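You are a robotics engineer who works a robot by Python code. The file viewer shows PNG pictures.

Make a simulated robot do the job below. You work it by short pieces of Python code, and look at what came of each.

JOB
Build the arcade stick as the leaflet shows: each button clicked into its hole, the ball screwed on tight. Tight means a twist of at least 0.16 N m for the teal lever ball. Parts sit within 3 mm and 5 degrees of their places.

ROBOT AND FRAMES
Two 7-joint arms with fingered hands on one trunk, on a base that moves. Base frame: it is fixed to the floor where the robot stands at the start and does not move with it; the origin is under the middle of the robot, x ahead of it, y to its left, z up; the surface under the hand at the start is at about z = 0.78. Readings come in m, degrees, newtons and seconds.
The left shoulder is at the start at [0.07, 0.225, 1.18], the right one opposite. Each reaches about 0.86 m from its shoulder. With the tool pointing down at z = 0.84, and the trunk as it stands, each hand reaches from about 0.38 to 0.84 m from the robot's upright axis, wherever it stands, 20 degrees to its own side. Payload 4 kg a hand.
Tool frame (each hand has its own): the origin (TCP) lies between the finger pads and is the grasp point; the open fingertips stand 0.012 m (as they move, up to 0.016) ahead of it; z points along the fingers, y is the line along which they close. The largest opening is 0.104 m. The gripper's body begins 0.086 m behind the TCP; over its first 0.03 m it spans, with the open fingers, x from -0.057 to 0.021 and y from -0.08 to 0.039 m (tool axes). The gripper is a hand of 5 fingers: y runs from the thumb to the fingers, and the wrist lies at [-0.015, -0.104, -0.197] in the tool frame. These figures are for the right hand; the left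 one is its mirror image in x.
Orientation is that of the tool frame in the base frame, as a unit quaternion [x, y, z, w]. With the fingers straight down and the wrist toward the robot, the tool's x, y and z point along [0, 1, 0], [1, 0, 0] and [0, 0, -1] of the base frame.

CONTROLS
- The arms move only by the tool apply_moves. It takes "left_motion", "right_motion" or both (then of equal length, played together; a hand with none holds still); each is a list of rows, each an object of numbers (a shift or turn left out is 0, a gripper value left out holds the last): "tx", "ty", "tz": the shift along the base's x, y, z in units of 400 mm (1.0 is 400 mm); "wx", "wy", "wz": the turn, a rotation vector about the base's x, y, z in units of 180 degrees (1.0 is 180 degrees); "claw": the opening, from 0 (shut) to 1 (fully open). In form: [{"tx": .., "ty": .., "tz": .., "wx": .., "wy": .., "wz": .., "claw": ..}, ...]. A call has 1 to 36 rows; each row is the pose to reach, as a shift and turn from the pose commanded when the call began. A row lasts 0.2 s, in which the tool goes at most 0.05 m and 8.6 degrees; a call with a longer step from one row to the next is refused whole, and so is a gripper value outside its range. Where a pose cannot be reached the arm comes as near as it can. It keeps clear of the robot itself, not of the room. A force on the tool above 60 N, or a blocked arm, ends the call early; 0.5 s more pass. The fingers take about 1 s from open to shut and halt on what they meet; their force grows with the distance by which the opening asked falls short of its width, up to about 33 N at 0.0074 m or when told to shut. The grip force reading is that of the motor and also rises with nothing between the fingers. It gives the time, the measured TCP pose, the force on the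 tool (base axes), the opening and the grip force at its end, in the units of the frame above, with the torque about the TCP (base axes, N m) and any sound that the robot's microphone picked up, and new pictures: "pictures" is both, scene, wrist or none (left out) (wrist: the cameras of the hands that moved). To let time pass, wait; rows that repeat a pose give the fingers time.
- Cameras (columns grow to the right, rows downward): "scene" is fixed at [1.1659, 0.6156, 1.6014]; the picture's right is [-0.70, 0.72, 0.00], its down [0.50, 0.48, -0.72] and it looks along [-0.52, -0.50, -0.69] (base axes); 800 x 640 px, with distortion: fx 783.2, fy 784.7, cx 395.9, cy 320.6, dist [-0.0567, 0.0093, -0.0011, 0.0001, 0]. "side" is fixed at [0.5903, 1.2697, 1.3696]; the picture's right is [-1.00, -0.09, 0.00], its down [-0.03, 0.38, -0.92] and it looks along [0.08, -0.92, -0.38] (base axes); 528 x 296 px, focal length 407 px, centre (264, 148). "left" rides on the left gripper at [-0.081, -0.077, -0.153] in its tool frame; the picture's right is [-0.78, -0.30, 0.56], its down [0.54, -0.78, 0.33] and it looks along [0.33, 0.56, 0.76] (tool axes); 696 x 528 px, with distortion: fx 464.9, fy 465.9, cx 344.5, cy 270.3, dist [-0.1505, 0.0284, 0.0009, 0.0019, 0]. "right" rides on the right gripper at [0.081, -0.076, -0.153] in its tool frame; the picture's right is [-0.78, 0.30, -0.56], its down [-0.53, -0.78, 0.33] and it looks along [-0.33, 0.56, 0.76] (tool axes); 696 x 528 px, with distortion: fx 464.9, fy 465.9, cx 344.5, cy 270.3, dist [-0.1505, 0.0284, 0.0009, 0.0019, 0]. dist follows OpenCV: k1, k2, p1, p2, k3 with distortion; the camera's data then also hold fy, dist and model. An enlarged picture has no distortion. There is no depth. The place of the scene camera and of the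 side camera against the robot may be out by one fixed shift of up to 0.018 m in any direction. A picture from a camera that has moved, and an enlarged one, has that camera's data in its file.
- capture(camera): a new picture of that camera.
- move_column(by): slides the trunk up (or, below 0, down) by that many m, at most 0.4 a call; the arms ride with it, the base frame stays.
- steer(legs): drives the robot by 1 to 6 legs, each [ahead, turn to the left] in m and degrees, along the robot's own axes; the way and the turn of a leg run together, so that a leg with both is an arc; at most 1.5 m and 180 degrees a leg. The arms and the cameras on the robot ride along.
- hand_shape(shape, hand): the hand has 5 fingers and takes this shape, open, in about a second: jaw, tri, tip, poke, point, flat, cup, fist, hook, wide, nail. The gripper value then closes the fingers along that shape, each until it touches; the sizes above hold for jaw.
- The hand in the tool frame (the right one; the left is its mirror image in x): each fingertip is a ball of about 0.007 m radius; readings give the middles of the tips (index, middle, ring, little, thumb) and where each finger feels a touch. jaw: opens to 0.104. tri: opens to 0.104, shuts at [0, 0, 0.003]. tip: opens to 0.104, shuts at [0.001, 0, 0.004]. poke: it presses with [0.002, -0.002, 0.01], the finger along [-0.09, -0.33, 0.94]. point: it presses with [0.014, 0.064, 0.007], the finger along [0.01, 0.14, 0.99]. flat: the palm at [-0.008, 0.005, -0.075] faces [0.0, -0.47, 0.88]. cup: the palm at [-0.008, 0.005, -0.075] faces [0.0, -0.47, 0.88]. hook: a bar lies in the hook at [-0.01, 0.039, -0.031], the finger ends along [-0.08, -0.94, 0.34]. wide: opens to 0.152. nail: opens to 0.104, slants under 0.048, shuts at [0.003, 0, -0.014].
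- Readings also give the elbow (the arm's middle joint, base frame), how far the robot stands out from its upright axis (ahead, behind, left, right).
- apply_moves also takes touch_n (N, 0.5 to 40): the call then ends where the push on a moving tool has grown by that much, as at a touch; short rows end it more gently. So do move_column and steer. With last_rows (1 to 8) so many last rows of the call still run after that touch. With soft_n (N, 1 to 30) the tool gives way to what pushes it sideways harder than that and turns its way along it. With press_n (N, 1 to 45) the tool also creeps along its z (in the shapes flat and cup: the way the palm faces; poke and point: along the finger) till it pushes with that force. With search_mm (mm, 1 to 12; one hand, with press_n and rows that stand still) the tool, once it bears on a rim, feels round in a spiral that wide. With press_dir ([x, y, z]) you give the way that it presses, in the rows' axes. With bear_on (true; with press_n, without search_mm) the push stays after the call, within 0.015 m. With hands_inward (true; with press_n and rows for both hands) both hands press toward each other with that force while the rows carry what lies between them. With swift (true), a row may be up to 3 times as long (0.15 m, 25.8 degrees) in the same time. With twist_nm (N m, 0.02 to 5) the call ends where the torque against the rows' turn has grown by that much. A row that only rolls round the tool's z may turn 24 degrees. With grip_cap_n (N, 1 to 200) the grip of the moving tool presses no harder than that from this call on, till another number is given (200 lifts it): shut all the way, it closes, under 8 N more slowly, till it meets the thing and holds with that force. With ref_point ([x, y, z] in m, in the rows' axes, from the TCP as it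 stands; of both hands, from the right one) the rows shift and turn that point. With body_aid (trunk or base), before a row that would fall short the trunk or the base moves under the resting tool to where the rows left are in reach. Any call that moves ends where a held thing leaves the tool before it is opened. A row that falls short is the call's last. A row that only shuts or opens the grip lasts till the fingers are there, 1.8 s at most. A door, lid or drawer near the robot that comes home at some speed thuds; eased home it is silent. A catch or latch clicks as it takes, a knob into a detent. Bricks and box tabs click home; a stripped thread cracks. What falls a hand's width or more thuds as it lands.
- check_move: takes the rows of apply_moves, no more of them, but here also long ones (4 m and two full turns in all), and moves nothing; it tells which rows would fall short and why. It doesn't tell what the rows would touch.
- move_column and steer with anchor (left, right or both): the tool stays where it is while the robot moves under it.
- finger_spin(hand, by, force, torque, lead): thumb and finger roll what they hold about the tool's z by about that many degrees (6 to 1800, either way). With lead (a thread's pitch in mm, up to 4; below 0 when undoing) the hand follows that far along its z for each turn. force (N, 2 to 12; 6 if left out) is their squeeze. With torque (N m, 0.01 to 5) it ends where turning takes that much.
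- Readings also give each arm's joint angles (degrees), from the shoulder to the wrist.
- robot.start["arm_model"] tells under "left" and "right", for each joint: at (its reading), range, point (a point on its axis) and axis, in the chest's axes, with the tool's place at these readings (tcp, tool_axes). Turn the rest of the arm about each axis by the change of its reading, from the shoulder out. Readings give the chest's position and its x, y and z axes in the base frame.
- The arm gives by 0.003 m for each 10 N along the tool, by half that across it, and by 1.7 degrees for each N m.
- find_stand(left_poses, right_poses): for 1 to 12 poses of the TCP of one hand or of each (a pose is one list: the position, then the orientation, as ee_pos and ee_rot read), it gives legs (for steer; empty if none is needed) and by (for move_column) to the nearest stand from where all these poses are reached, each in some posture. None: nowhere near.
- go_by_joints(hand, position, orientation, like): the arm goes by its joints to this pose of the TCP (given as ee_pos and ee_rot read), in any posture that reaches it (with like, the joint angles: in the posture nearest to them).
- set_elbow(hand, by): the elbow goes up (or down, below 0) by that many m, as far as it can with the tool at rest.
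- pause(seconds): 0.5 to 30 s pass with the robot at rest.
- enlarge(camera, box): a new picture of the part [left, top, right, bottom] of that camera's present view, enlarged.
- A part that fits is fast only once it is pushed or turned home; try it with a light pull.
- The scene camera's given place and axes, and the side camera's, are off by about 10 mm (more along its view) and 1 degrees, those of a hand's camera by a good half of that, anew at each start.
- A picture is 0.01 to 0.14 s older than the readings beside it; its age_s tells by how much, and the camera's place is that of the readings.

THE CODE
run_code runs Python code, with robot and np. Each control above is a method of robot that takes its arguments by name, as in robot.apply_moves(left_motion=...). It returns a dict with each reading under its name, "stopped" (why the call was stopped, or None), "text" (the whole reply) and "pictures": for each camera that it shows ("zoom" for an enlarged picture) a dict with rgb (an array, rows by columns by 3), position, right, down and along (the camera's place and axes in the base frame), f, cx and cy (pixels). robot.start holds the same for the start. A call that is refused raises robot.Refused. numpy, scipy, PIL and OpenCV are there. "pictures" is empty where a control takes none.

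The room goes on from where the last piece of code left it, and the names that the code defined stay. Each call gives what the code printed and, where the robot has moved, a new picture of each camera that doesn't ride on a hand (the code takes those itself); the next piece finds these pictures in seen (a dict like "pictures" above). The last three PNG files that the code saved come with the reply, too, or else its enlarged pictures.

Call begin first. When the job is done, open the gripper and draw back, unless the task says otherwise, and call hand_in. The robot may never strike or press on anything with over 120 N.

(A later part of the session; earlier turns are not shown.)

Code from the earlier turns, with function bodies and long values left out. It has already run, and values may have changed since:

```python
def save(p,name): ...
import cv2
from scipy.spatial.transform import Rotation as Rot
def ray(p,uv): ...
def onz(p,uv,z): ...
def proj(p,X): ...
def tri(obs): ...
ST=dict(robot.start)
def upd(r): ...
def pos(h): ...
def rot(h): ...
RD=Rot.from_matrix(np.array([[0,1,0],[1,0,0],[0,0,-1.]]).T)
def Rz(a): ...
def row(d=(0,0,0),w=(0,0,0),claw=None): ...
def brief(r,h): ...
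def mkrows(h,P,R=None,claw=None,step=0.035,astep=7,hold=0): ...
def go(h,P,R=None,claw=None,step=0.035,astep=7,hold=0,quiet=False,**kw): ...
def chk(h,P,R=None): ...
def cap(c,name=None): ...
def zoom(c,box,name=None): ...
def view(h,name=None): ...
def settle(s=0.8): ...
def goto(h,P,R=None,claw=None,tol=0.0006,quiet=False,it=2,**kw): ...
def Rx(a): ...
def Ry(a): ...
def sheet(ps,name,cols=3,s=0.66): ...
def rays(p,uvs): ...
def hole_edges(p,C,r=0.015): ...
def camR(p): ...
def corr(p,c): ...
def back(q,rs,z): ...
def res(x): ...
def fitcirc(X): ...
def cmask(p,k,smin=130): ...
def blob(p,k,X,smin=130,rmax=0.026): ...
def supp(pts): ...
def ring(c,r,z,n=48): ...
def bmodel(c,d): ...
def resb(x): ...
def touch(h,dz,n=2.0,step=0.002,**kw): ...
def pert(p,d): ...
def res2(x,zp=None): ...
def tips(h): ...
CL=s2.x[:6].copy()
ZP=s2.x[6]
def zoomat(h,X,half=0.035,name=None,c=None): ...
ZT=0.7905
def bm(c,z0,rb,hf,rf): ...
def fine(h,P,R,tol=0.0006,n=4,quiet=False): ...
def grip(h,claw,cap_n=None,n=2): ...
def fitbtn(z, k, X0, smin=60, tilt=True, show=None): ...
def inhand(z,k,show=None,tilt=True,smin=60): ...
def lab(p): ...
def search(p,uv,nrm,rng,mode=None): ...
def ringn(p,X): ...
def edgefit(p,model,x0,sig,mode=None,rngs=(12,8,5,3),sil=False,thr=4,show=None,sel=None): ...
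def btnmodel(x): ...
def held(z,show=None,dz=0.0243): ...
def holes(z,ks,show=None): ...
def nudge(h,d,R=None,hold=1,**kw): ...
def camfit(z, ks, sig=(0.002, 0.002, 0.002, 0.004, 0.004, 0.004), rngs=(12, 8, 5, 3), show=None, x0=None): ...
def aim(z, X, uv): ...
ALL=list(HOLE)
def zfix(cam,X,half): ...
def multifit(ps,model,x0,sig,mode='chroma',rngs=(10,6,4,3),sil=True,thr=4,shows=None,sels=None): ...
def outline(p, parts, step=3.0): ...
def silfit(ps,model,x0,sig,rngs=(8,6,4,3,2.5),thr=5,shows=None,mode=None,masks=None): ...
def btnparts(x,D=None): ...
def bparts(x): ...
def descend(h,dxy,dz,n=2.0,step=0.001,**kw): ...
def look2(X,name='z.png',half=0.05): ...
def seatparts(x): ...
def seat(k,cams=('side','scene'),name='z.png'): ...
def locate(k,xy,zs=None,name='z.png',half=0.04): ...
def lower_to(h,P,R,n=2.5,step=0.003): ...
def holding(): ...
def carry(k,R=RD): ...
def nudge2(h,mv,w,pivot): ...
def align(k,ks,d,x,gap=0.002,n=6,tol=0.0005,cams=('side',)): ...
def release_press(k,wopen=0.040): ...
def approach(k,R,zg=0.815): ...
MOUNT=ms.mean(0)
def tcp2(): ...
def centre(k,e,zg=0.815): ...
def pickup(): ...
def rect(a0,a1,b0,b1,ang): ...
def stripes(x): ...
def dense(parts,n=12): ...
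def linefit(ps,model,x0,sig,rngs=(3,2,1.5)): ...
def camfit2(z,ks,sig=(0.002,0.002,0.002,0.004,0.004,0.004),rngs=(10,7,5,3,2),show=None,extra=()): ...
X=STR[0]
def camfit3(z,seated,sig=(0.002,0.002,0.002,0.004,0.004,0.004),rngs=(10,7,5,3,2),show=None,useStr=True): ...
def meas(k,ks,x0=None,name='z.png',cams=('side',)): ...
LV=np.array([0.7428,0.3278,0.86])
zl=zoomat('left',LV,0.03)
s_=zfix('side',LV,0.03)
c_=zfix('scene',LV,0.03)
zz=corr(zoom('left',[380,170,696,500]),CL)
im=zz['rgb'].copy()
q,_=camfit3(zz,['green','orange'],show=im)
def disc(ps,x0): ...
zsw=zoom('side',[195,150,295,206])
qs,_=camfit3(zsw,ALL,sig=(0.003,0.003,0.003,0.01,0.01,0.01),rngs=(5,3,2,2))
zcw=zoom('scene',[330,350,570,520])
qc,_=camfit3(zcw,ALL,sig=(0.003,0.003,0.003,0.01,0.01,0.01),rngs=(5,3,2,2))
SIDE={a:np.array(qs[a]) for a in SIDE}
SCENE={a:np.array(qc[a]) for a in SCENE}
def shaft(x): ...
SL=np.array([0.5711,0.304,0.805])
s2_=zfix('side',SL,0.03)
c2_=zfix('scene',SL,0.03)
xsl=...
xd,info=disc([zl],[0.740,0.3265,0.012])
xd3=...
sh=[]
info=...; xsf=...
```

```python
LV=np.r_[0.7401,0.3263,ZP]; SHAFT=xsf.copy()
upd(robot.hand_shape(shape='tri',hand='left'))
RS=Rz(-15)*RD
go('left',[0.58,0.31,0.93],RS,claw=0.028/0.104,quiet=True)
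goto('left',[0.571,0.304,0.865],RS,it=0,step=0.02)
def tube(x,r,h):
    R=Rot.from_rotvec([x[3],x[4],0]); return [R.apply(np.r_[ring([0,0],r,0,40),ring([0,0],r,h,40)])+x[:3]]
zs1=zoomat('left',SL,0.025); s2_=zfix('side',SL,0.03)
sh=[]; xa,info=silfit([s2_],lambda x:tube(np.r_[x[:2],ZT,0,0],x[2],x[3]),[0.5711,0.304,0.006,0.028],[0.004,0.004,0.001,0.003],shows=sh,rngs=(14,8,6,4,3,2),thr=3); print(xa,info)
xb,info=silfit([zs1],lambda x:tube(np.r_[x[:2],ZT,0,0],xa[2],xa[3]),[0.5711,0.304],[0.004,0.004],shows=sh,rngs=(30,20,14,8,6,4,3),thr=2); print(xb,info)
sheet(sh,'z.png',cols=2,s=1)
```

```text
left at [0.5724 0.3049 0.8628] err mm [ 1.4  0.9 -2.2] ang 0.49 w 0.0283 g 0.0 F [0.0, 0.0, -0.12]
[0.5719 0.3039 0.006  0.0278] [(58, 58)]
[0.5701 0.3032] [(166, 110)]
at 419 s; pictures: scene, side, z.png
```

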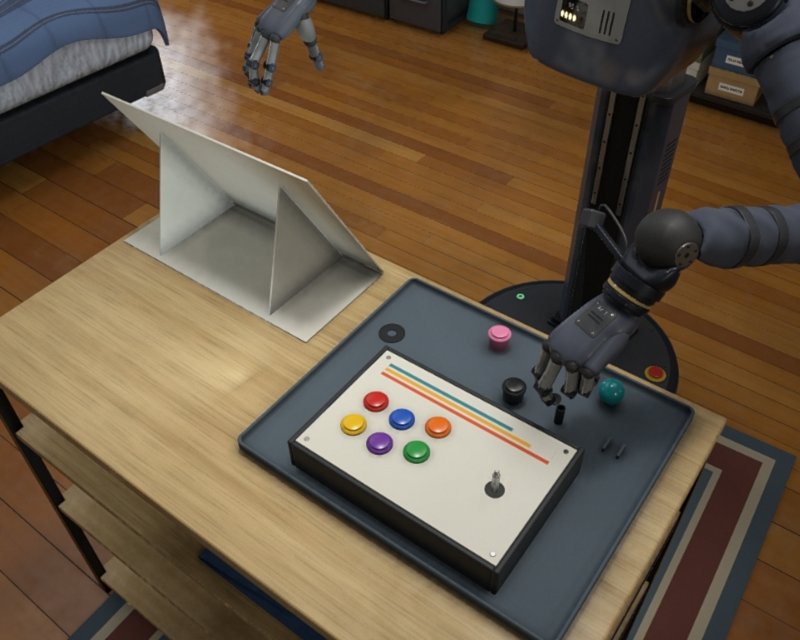

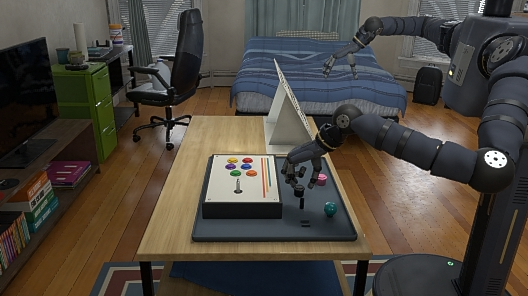

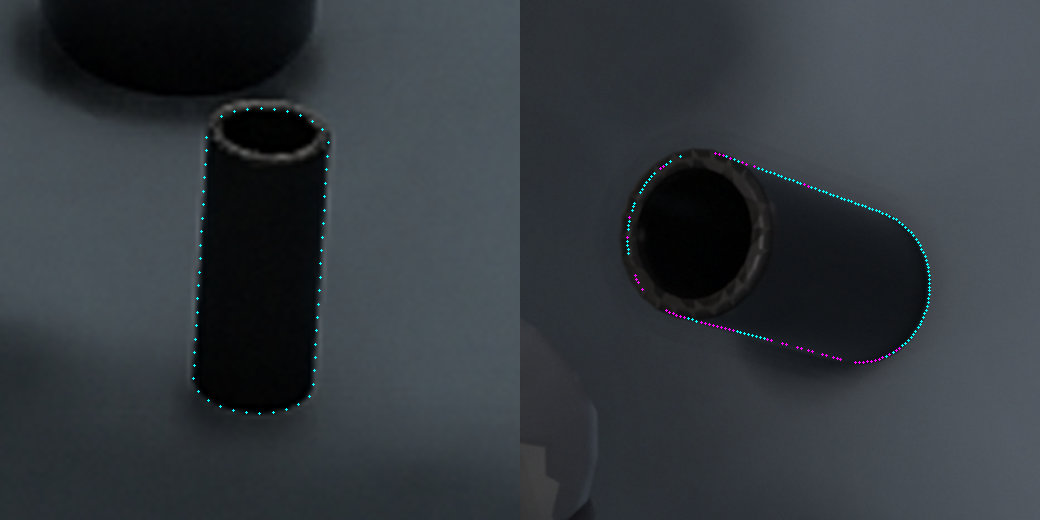

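```python
RT,HT=0.006,0.0288
def loc_sleeve(xy,name='z.png'):
    z=zoomat('left',np.r_[xy,ZT+0.015],0.028); sh=[]
    x,info=silfit([z],lambda x:tube(np.r_[x[:2],ZT,0,0],RT,HT),xy,[0.004,0.004],shows=sh,rngs=(30,20,14,8,6,4,3),thr=2)
    # TCP consistent with this picture's camera pose
    pr=cap('left'); t=np.array(pr['position'])-rot('left').apply(MOUNT)
    e=rot('left').inv().apply(np.r_[x,t[2]]-t); print('sleeve',x,info,'in tool mm',e*1000,'tcp cam',t,'tcp',pos('left')); sheet(sh,name,cols=1,s=1); return x,e
r=lower_to('left',[0.5705,0.3035,0.8155],RS,n=2.0)
xy,e=loc_sleeve(np.array([0.571,0.3035]))
s2_=zfix('side',SL+[0,0,0.01],0.03); save(s2_,'z2.png')
```

```text
at [0.567  0.3032 0.8177] err [-3.5 -0.3  2.2] F [0.16, -0.07, -0.03]
sleeve [0.5689 0.3041] [(194, 117)] in tool mm [-0.9651  2.5917 -0.0143] tcp cam [0.5667 0.3057 0.8175] tcp [0.567  0.3032 0.8177]
at 423 s; pictures: scene, side, z.png, z2.png
```

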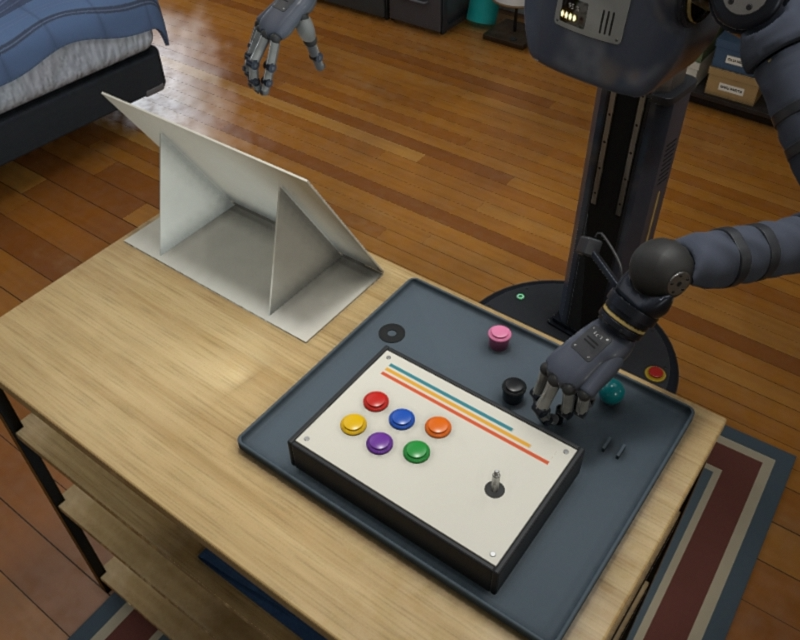

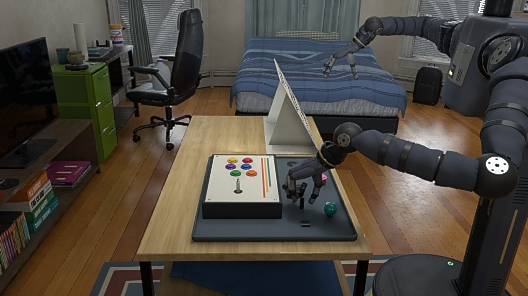

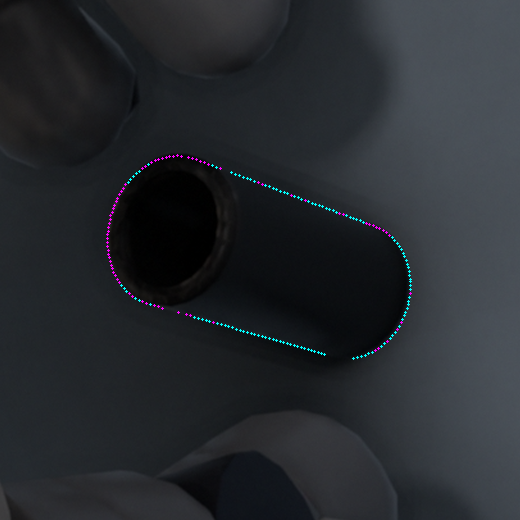

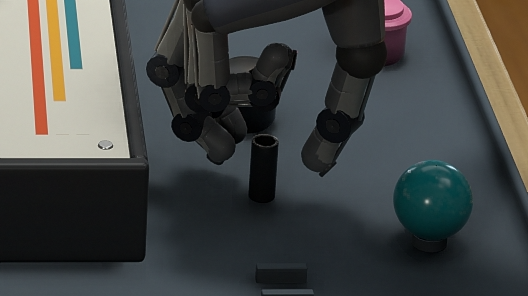

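```python
mv=rot('left').apply([e[0]-0.0001,e[1]-0.0012,0]); nudge('left',[mv[0],mv[1],-0.002])
r=grip('left',0.018/0.104,4); settle(0.5)
xy,e=loc_sleeve(xy)
s2_=zfix('side',SL+[0,0,0.01],0.03); save(s2_,'z2.png')
```

```text
left t 425.4 stop: None pos [0.5686, 0.3033, 0.816] rot [0.796, 0.606, 0.001, -0.003] F [-0.8, -0.3, -1.5] M [0.02, 0.0, -0.01] w 0.0198 g 0.0
    left_mean force: [-0.08, 0.09, 0.03] | right_mean force: [-0.05, 0.24, 0.16] | left joints allow a turn about the tool's z of: [170.0, -210.0]
[[-0.0088, 0.016, 0.0045], [0.0086, 0.0155, 0.0043], [0.0244, -0.0072, -0.055], [0.0354, -0.0074, -0.0625], [0.0005, -0.0154, 0.0029]]
sleeve [0.5689 0.3035] [(165, 77)] in tool mm [ 0.2659  1.1955 -0.0029] tcp cam [0.5677 0.3036 0.8157] tcp [0.5686 0.3033 0.816 ]
at 426 s; pictures: scene, side, z.png, z2.png
```

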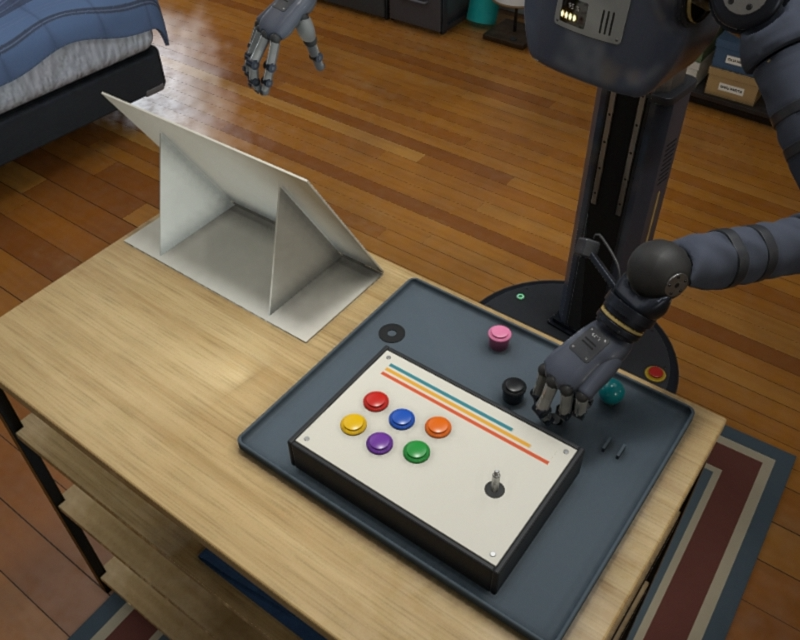

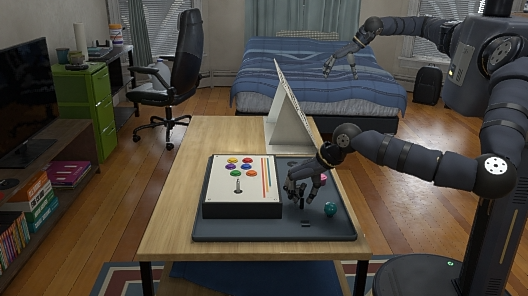

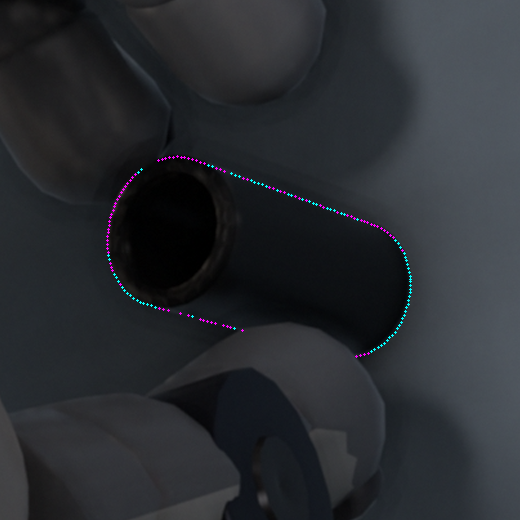

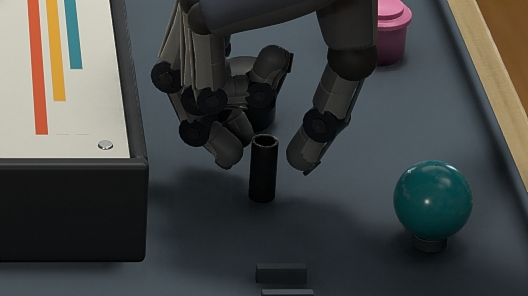

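```python
r=grip('left',0,4,n=4); r=settle(0.8); brief(r,'left'); print(r['left_fingertips'])
za=zfix('side',SL+[0,0,0.01],0.03)
go('left',pos('left')+[0,0,0.012],None,step=0.004); r=settle(0.6); brief(r,'left')
zb=zfix('side',SL+[0,0,0.01],0.03); z=zoomat('left',pos('left')-[0,0,0.01],0.03,'z.png')
sheet([za,zb],'z2.png',cols=2,s=1.5)
```

```text
left t 427.5 stop: None pos [0.5686, 0.3034, 0.816] rot [0.796, 0.606, 0.001, -0.003] F [-0.7, 0.1, 0.9] M [-0.01, -0.02, 0.02] w 0.0041 g 2.9
    left_mean force: [0.2, 0.29, 0.17] | left_touch: [[-0.0037, 0.0034, 0.0041], [0.0042, 0.0053, 0.004], -, -, [-0.0003, -0.0056, 0.0034]] | right_mean force: [0.1, 0.09, -0.14] | left joints allow a turn about the tool's z of: [170.0, -210.0]
[[-0.008, 0.0077, 0.0032], [0.0087, 0.008, 0.0035], [0.0252, -0.0077, -0.0602], [0.036, -0.0071, -0.0664], [-0.0007, -0.0117, 0.0023]]
left t 428.3 stop: None pos [0.5686, 0.3034, 0.8161] rot [0.796, 0.606, 0.001, -0.003] F [0.0, -0.2, 0.0] M [-0.01, 0.0, -0.01] w 0.0041 g 2.7
    left_mean force: [-0.11, 0.32, -0.04] | left_touch: [[-0.0044, 0.0029, 0.0039], [0.0038, 0.0043, 0.0039], -, -, [-0.0005, -0.0062, 0.0031]] | right_mean force: [0.12, -0.07, -0.31]
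[[-0.008, 0.0077, 0.0032], [0.0087, 0.008, 0.0035], [0.0242, -0.006, -0.0611], [0.0357, -0.0069, -0.0676], [-0.0004, -0.012, 0.0027]]
left t 429.4 stop: None pos [0.5679, 0.3025, 0.8275] rot [0.796, 0.606, 0.001, -0.003] F [0.1, -0.2, 0.1] M [0.0, 0.02, -0.01] w 0.0035 g 2.9
    left_touch: [[-0.0056, 0.003, 0.0041], [0.0041, 0.0046, 0.0037], -, -, [-0.0004, -0.0072, 0.003]] | left joints allow a turn about the tool's z of: [170.0, -90.0]
left t 430.0 stop: None pos [0.5681, 0.3028, 0.8273] rot [0.796, 0.606, 0.001, -0.003] F [-0.9, 0.0, 0.8] M [-0.04, 0.01, 0.01] w 0.0035 g 2.7
    left_mean force: [-0.36, 0.07, -0.1] | left_touch: [[-0.0052, 0.0021, 0.0039], [0.0037, 0.0051, 0.0043], -, -, [-0.0001, -0.0066, 0.0026]] | right_mean force: [-0.09, -0.14, 0.17]
at 430 s; pictures: scene, side, z.png, z2.png
```

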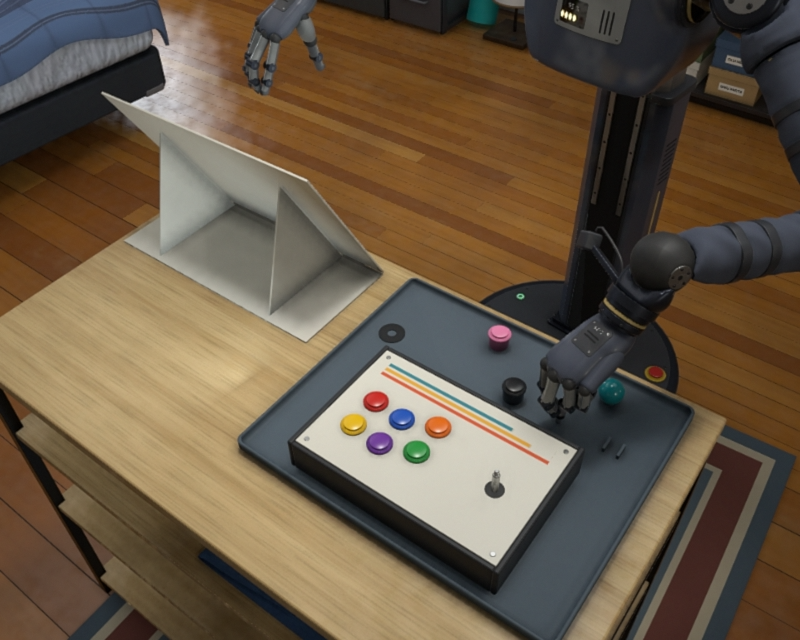

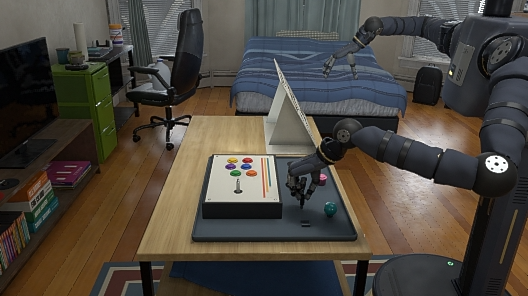

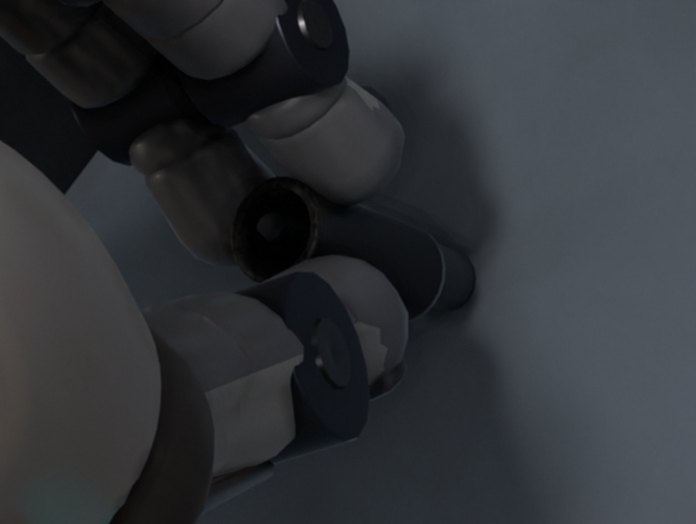

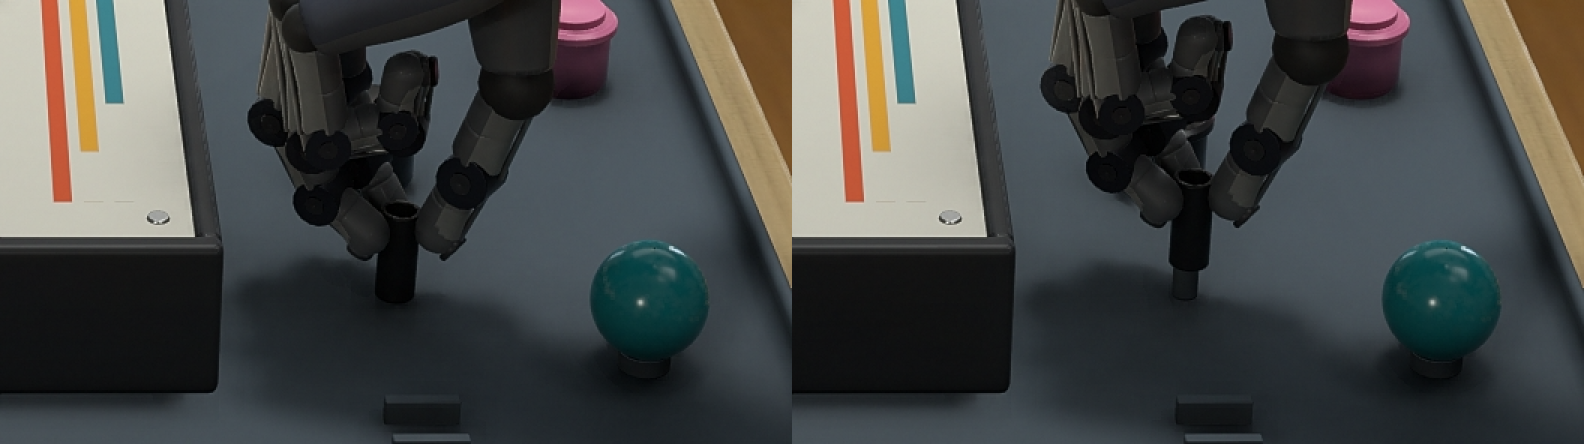

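```python
def hold_s(): assert 0.002<ST['left_width']<0.012 and ST['left_grip_force']>1.5,(ST['left_width'],ST['left_grip_force'])
go('left',pos('left')+[0,0,0.025],None,step=0.004,quiet=True); settle(0.4); hold_s()
r=grip('left',0,6,n=2); hold_s()
go('left',[pos('left')[0],pos('left')[1],0.935],None,step=0.02,quiet=True); hold_s()
go('left',[LV[0],LV[1],0.935],RD,step=0.025,quiet=True); settle(0.5)
go('left',[LV[0],LV[1],0.912],RD,step=0.008,quiet=True); r=settle(); brief(r,'left'); hold_s()
cap('left','l.png')
X=LV+[0,0,0.045]
z=zoomat('left',X,0.035); s_=zfix('side',X,0.03); c_=zfix('scene',X,0.03)
sheet([z,cv2.resize(s_['rgb'],None,fx=1.3,fy=1.3),cv2.resize(c_['rgb'],None,fx=0.82,fy=0.82)],'z.png',cols=3,s=0.9)
```

```text
Traceback (most recent call last):
  File "code75", line 3, in <module>
    go('left',pos('left')+[0,0,0.025],None,step=0.004,quiet=True); settle(0.4); hold_s()
                                                                   ~~~~~~^^^^^
  File "code11", line 3, in settle
    return upd(robot.pause(seconds=s))
               ~~~~~~~~~~~^^^^^^^^^^^
Refused: 0.4 is not a number from 0.5 to 30
at 432 s; pictures: scene, side
```

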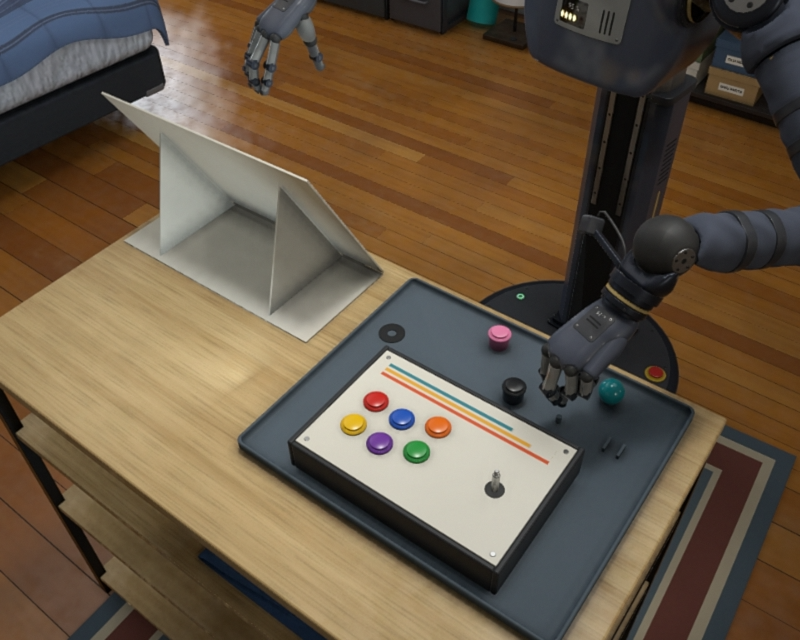

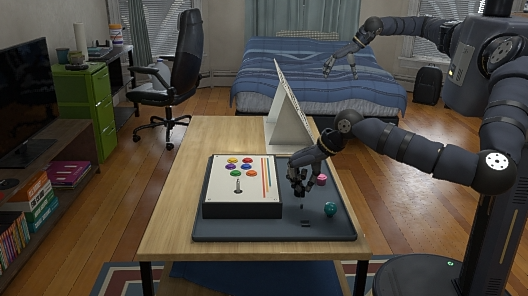

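```python
settle(0.5); hold_s()
go('left',[pos('left')[0],pos('left')[1],0.935],None,step=0.02,quiet=True); hold_s()
go('left',[LV[0],LV[1],0.935],RD,step=0.025,quiet=True); settle(0.5)
go('left',[LV[0],LV[1],0.913],RD,step=0.008,quiet=True); r=settle(); brief(r,'left'); hold_s()
cap('left','l.png')
X=LV+[0,0,0.045]
z=zoomat('left',X,0.035); s_=zfix('side',X,0.03); c_=zfix('scene',X,0.03)
sheet([z,cv2.resize(s_['rgb'],None,fx=1.3,fy=1.3),cv2.resize(c_['rgb'],None,fx=0.82,fy=0.82)],'z.png',cols=3,s=0.9)
```

```text
left t 437.6 stop: None pos [0.7399, 0.3268, 0.9126] rot [0.707, 0.708, -0.001, 0.0] F [0.3, -0.3, -0.9] M [-0.02, 0.0, -0.02] w 0.0056 g 3.0
    left_mean force: [-0.12, 0.17, -0.22] | left_touch: [[-0.0041, 0.0017, 0.004], [0.0053, 0.0042, 0.0039], -, -, [-0.0003, -0.0052, 0.0032]] | right_mean force: [0.22, -0.14, -0.12]
at 438 s; pictures: scene, side, l.png, z.png
```

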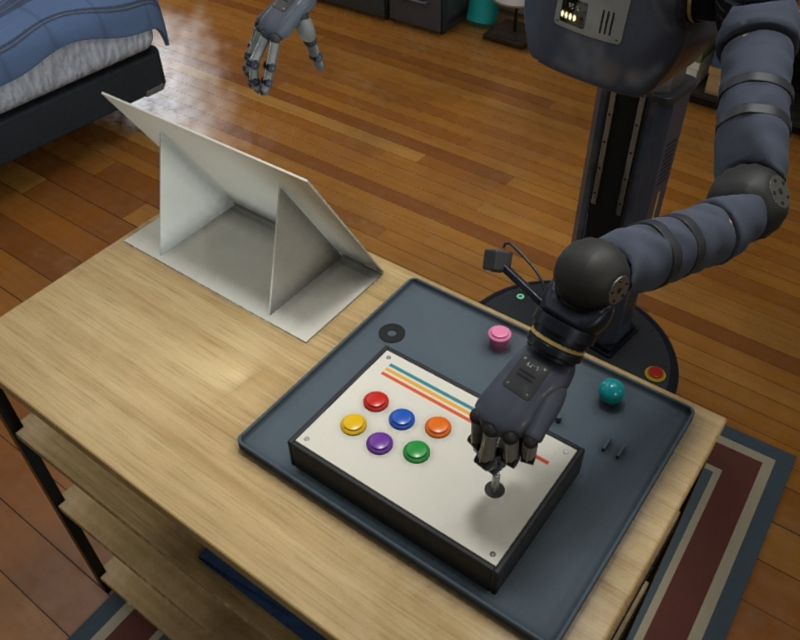

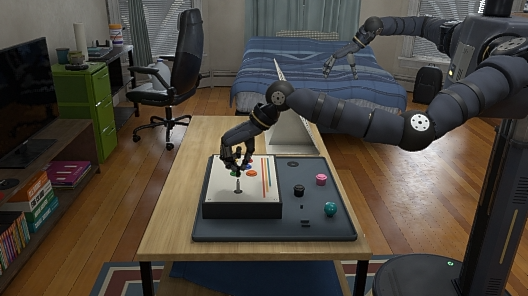

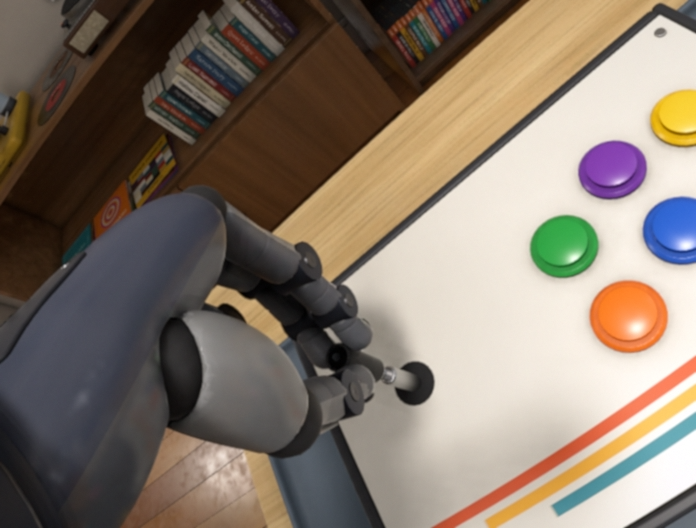

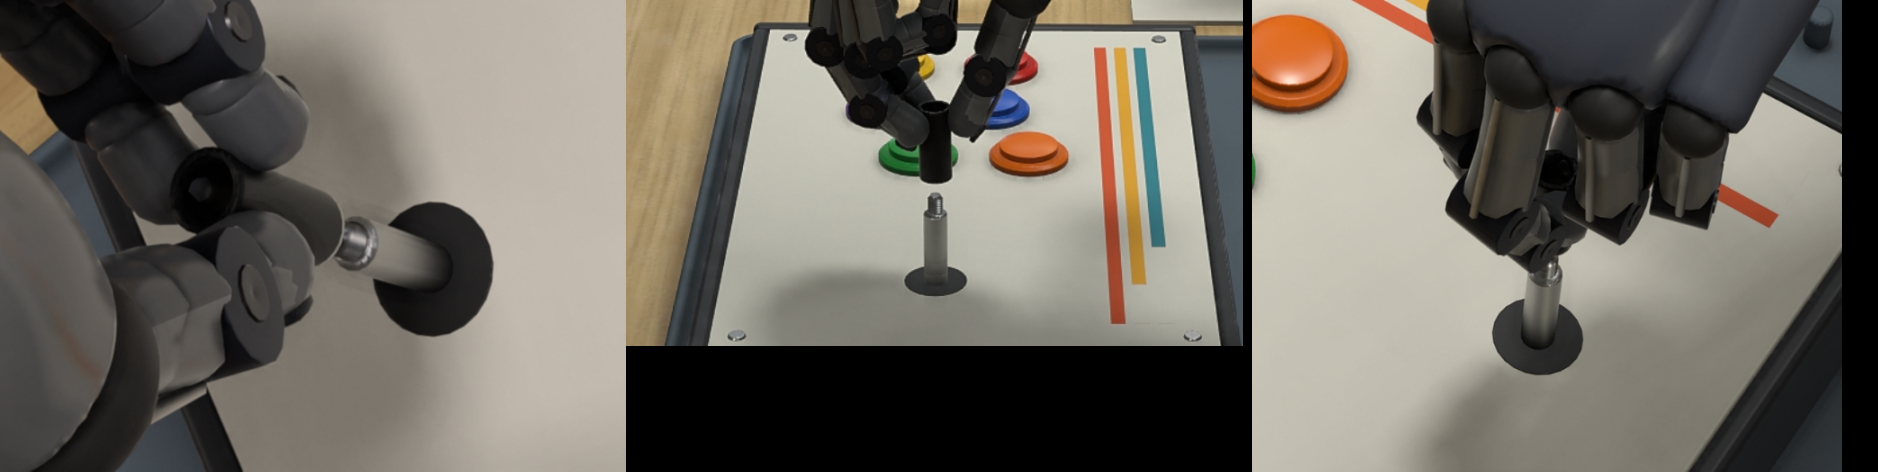

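```python
def handcam(X,half=0.035,seated=('green','orange'),usedisc=True):
    zz=corr(zoom('left',[330,200,696,528]),CL); q,_=camfit3(zz,list(seated))
    z=zoomat('left',X,half)
    for a in('position','right','down','along'): z[a]=q[a]
    if usedisc:
        xd,info=silfit([z],lambda x:[ring(x[:2],0.0118,ZP,64)],LV[:2],[0.001,0.001],rngs=(8,5,3,2)); print('disc',(xd-LV[:2])*1000,info)
        if info[0][1]>40: z['position']=z['position']-np.r_[xd-LV[:2],0]
    return z
def meas_s(x0,name='z.png'):
    X=LV+[0,0,0.04]; z=handcam(X); s_=zfix('side',X,0.03); sh=[]
    x,info=silfit([z,s_],lambda x:tube(x,RT,HT),x0,[0.002,0.002,0.002,0.08,0.08],shows=sh,rngs=(14,9,6,4,3,2.5),thr=3)
    print('sleeve bottom rel lever',(x[:3]-LV)*1000,'tilt',np.degrees(x[3:]),info,'tcp',pos('left'),ST.get('left_mean force')); sheet(sh,name,cols=2,s=1); return x
xs_=meas_s(np.r_[LV[:2],0.887,0,0])
```

```text
camfit3 [0.4375 0.3988 1.4074] [-0.1679  0.042   0.082 ] (283, 256)
disc [0.0964 0.1519] [(137, 134)]
sleeve bottom rel lever [ 0.0179 -0.3349 43.7705] tilt [1.5168 0.79  ] [(124, 108), (49, 16)] tcp [0.7399 0.3268 0.9126] [-0.12, 0.17, -0.22]
at 438 s; pictures: z.png
```

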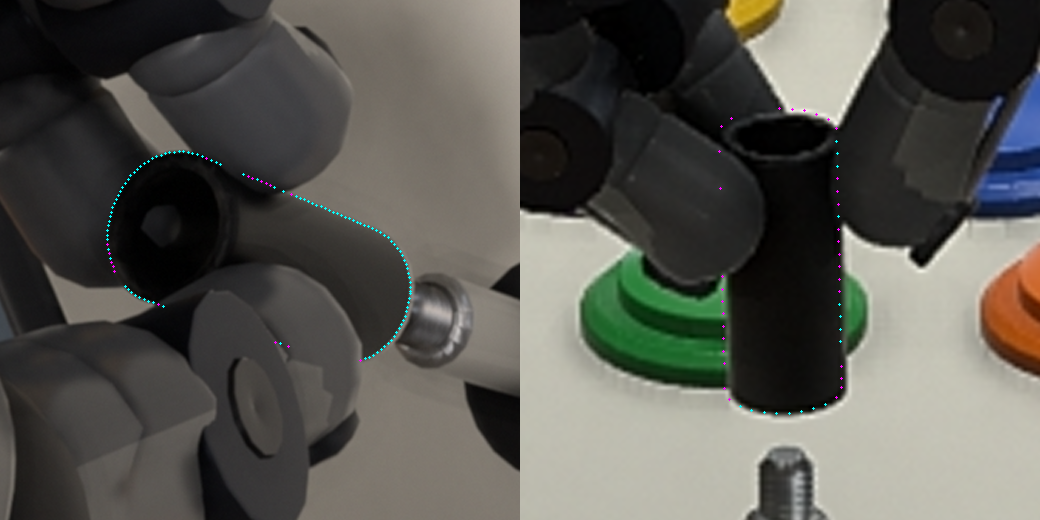

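```python
r=descend('left',[0.0001,0.0003],-0.0115,n=1.5)
xs_=meas_s(xs_+[0,0.0003,-0.0115,0,0])
```

```text
left t 440.4 stop: None pos [0.7402, 0.3284, 0.901] rot [0.707, 0.708, -0.001, 0.0] F [0.5, -0.4, -0.7] M [0.02, 0.04, -0.01] w 0.0047 g 2.4
    left_touch: [[-0.004, 0.0032, 0.0033], [0.0045, 0.0038, 0.0028], -, -, [0.0008, -0.0048, 0.0035]] | left joints allow a turn about the tool's z of: [40.0, -70.0]
camfit3 [0.0472 0.7673 1.6354] [-0.1904  0.0327  0.1517] (284, 262)
disc [0.1219 0.2007] [(131, 131)]
sleeve bottom rel lever [-0.4819  1.9596 33.511 ] tilt [1.8463 1.4243] [(120, 106), (44, 19)] tcp [0.7402 0.3285 0.901 ] [-0.09, -0.2, -0.26]
at 441 s; pictures: scene, side, z.png
```

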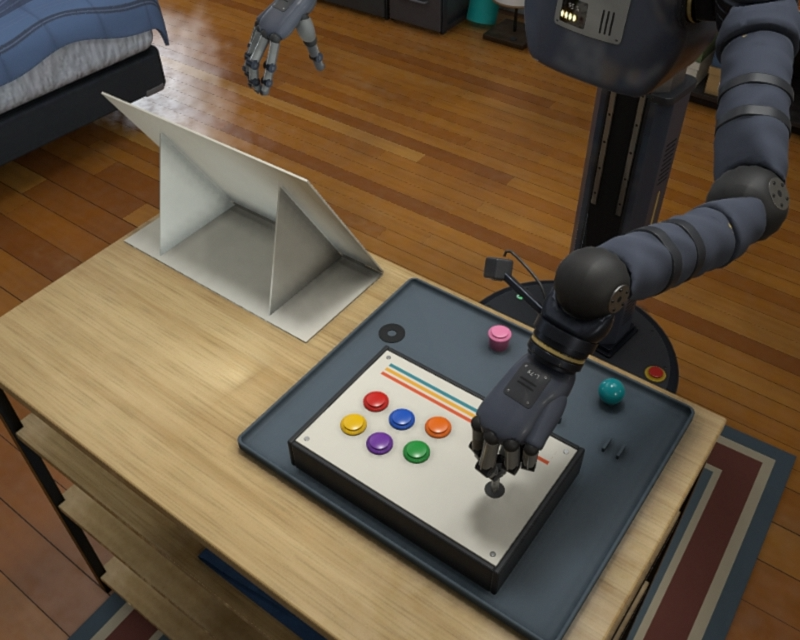

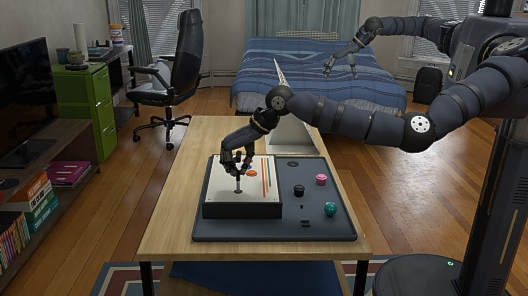

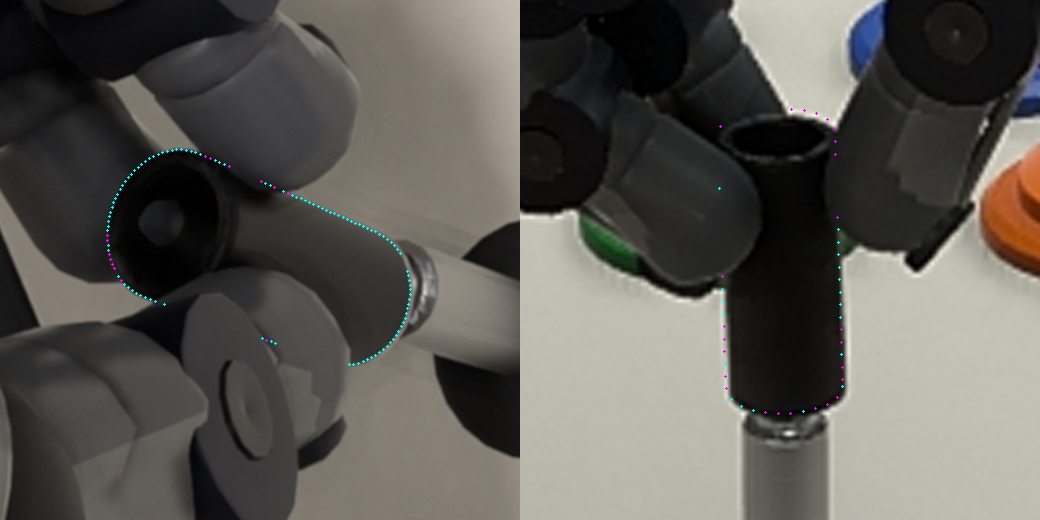

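```python
for i in range(4):
    dd=LV[:2]-xs_[:2]
    if np.linalg.norm(dd)<0.0004: break
    mv=np.r_[dd*0.9,(ZP+0.0315)-xs_[2]]; nudge('left',mv); hold_s()
    xs_=meas_s(xs_+np.r_[mv,0,0])
```

```text
camfit3 [-1.0577  0.3549 -0.1935] [-0.1931  0.0592  0.1625] (287, 262)
disc [0.0609 0.1385] [(130, 127)]
sleeve bottom rel lever [-0.1579  0.297  31.1173] tilt [2.5496 1.4332] [(116, 105), (48, 26)] tcp [0.7407 0.3262 0.8998] [0.34, -0.17, -0.14]
at 442 s; pictures: scene, side, z.png
```

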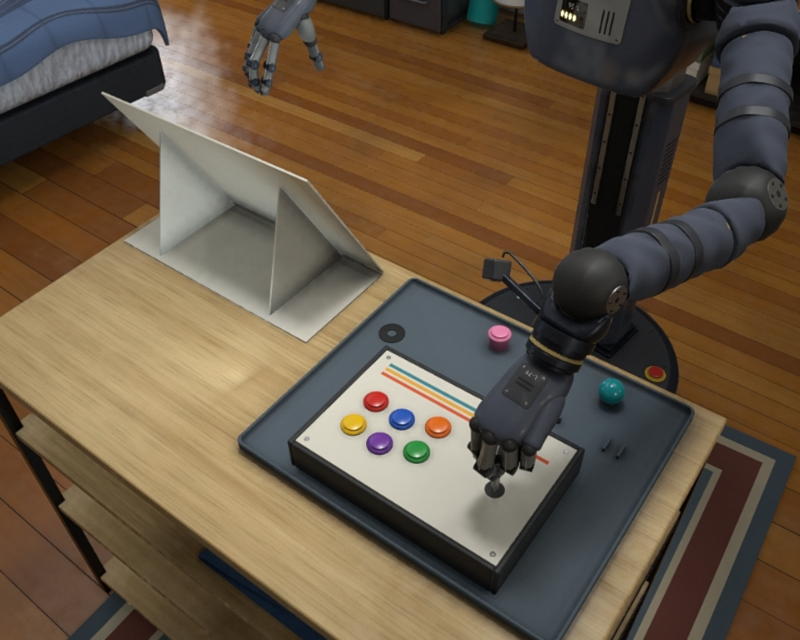

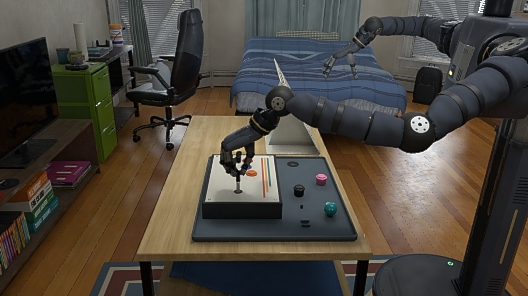

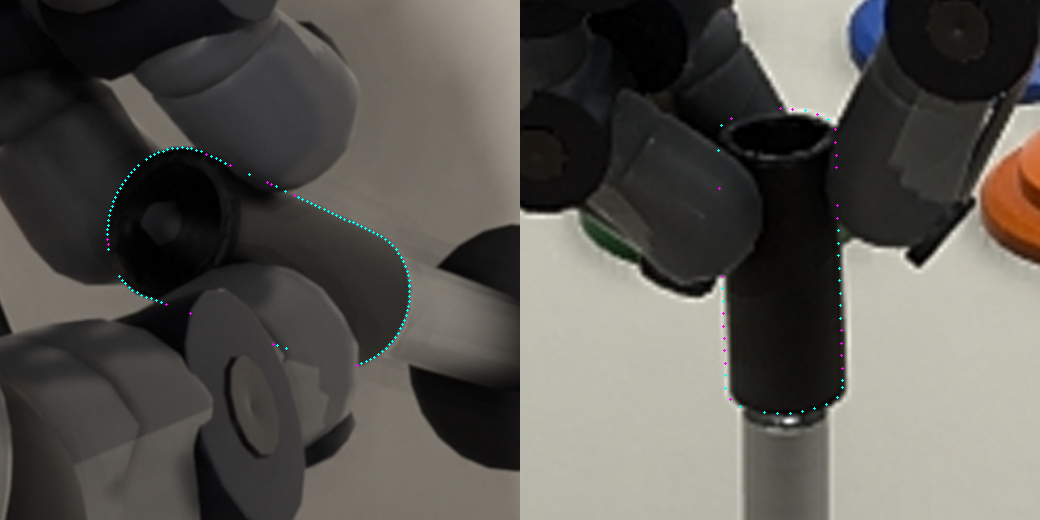

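```python
r=descend('left',[0.0001,-0.0002],-0.007,n=1.5,step=0.0008)
xs_=meas_s(xs_+[0,0,-0.006,0,0])
```

```text
left t 444.2 stop: None pos [0.7409, 0.3272, 0.8932] rot [0.707, 0.708, -0.001, 0.0] F [-0.2, 0.9, -0.2] M [0.02, -0.01, -0.01] w 0.0044 g 3.0
    left_touch: [[-0.0045, 0.0034, 0.0032], [0.0048, 0.0041, 0.0037], -, -, [0.0004, -0.0048, 0.0029]] | left joints allow a turn about the tool's z of: [40.0, -70.0]
camfit3 [-0.297   1.1663  1.3673] [-0.194   0.0621  0.0543] (288, 258)
disc [0.1358 0.219 ] [(128, 128)]
sleeve bottom rel lever [ 0.2601 -0.0273 24.1827] tilt [2.8734 2.2101] [(118, 107), (46, 29)] tcp [0.741  0.3272 0.8931] [0.15, 0.25, -0.09]
at 445 s; pictures: scene, side, z.png
```

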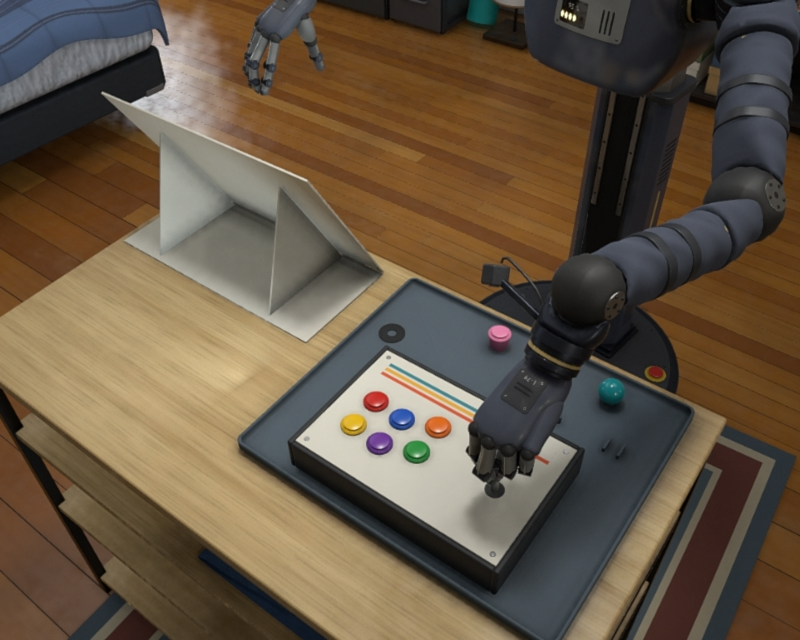

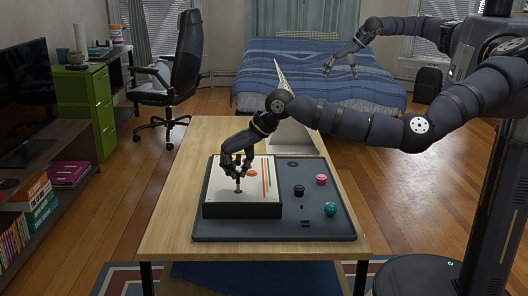

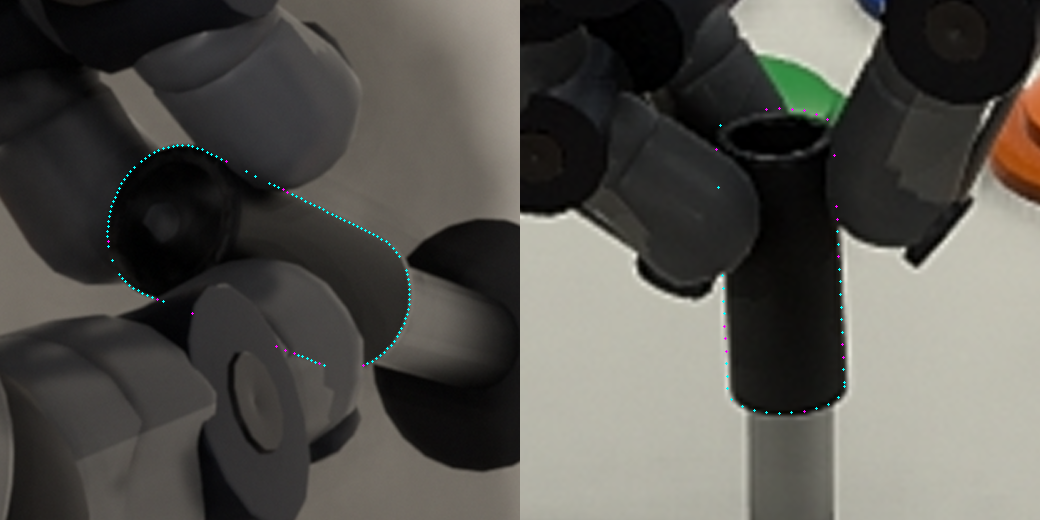

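```python
r=descend('left',[-0.0006,0.0008],-0.021,n=1.8,step=0.001)
print(ST['left_mean force'])
za=zfix('side',LV+[0,0,0.02],0.03)
r=grip('left',0.03/0.104,10); 
go('left',pos('left')+[0,0,0.045],None,step=0.01,quiet=True); settle(0.5)
zb=zfix('side',LV+[0,0,0.02],0.03); sheet([za,zb],'z2.png',cols=2,s=1.5); z=zoomat('left',LV+[0,0,0.018],0.03,'z.png')
```

```text
left t 449.1 stop: None pos [0.7407, 0.326, 0.8726] rot [0.707, 0.708, -0.001, 0.0] F [-1.4, 0.8, 0.8] M [-0.02, 0.01, 0.0] w 0.0048 g 3.4
    left_touch: [[-0.0052, 0.0036, 0.0046], [0.0057, 0.0045, 0.0046], -, -, [-0.0003, -0.0058, 0.0033]] | left joints allow a turn about the tool's z of: [40.0, -70.0]
[-0.75, 0.41, 0.26]
left t 451.2 stop: None pos [0.7409, 0.3259, 0.8726] rot [0.707, 0.707, -0.001, 0.0] F [-0.1, 0.2, -0.5] M [0.0, 0.02, 0.0] w 0.0299 g 0.0
    left_mean force: [-0.17, 0.08, 0.06] | right_mean force: [-0.04, 0.21, -0.22] | left joints allow a turn about the tool's z of: [40.0, -70.0]
[[-0.0084, 0.0225, 0.0033], [0.0089, 0.0224, 0.0036], [0.0256, -0.0072, -0.0553], [0.0371, -0.0082, -0.0617], [-0.0007, -0.0233, 0.0035]]
at 453 s; pictures: scene, side, z2.png, z.png
```

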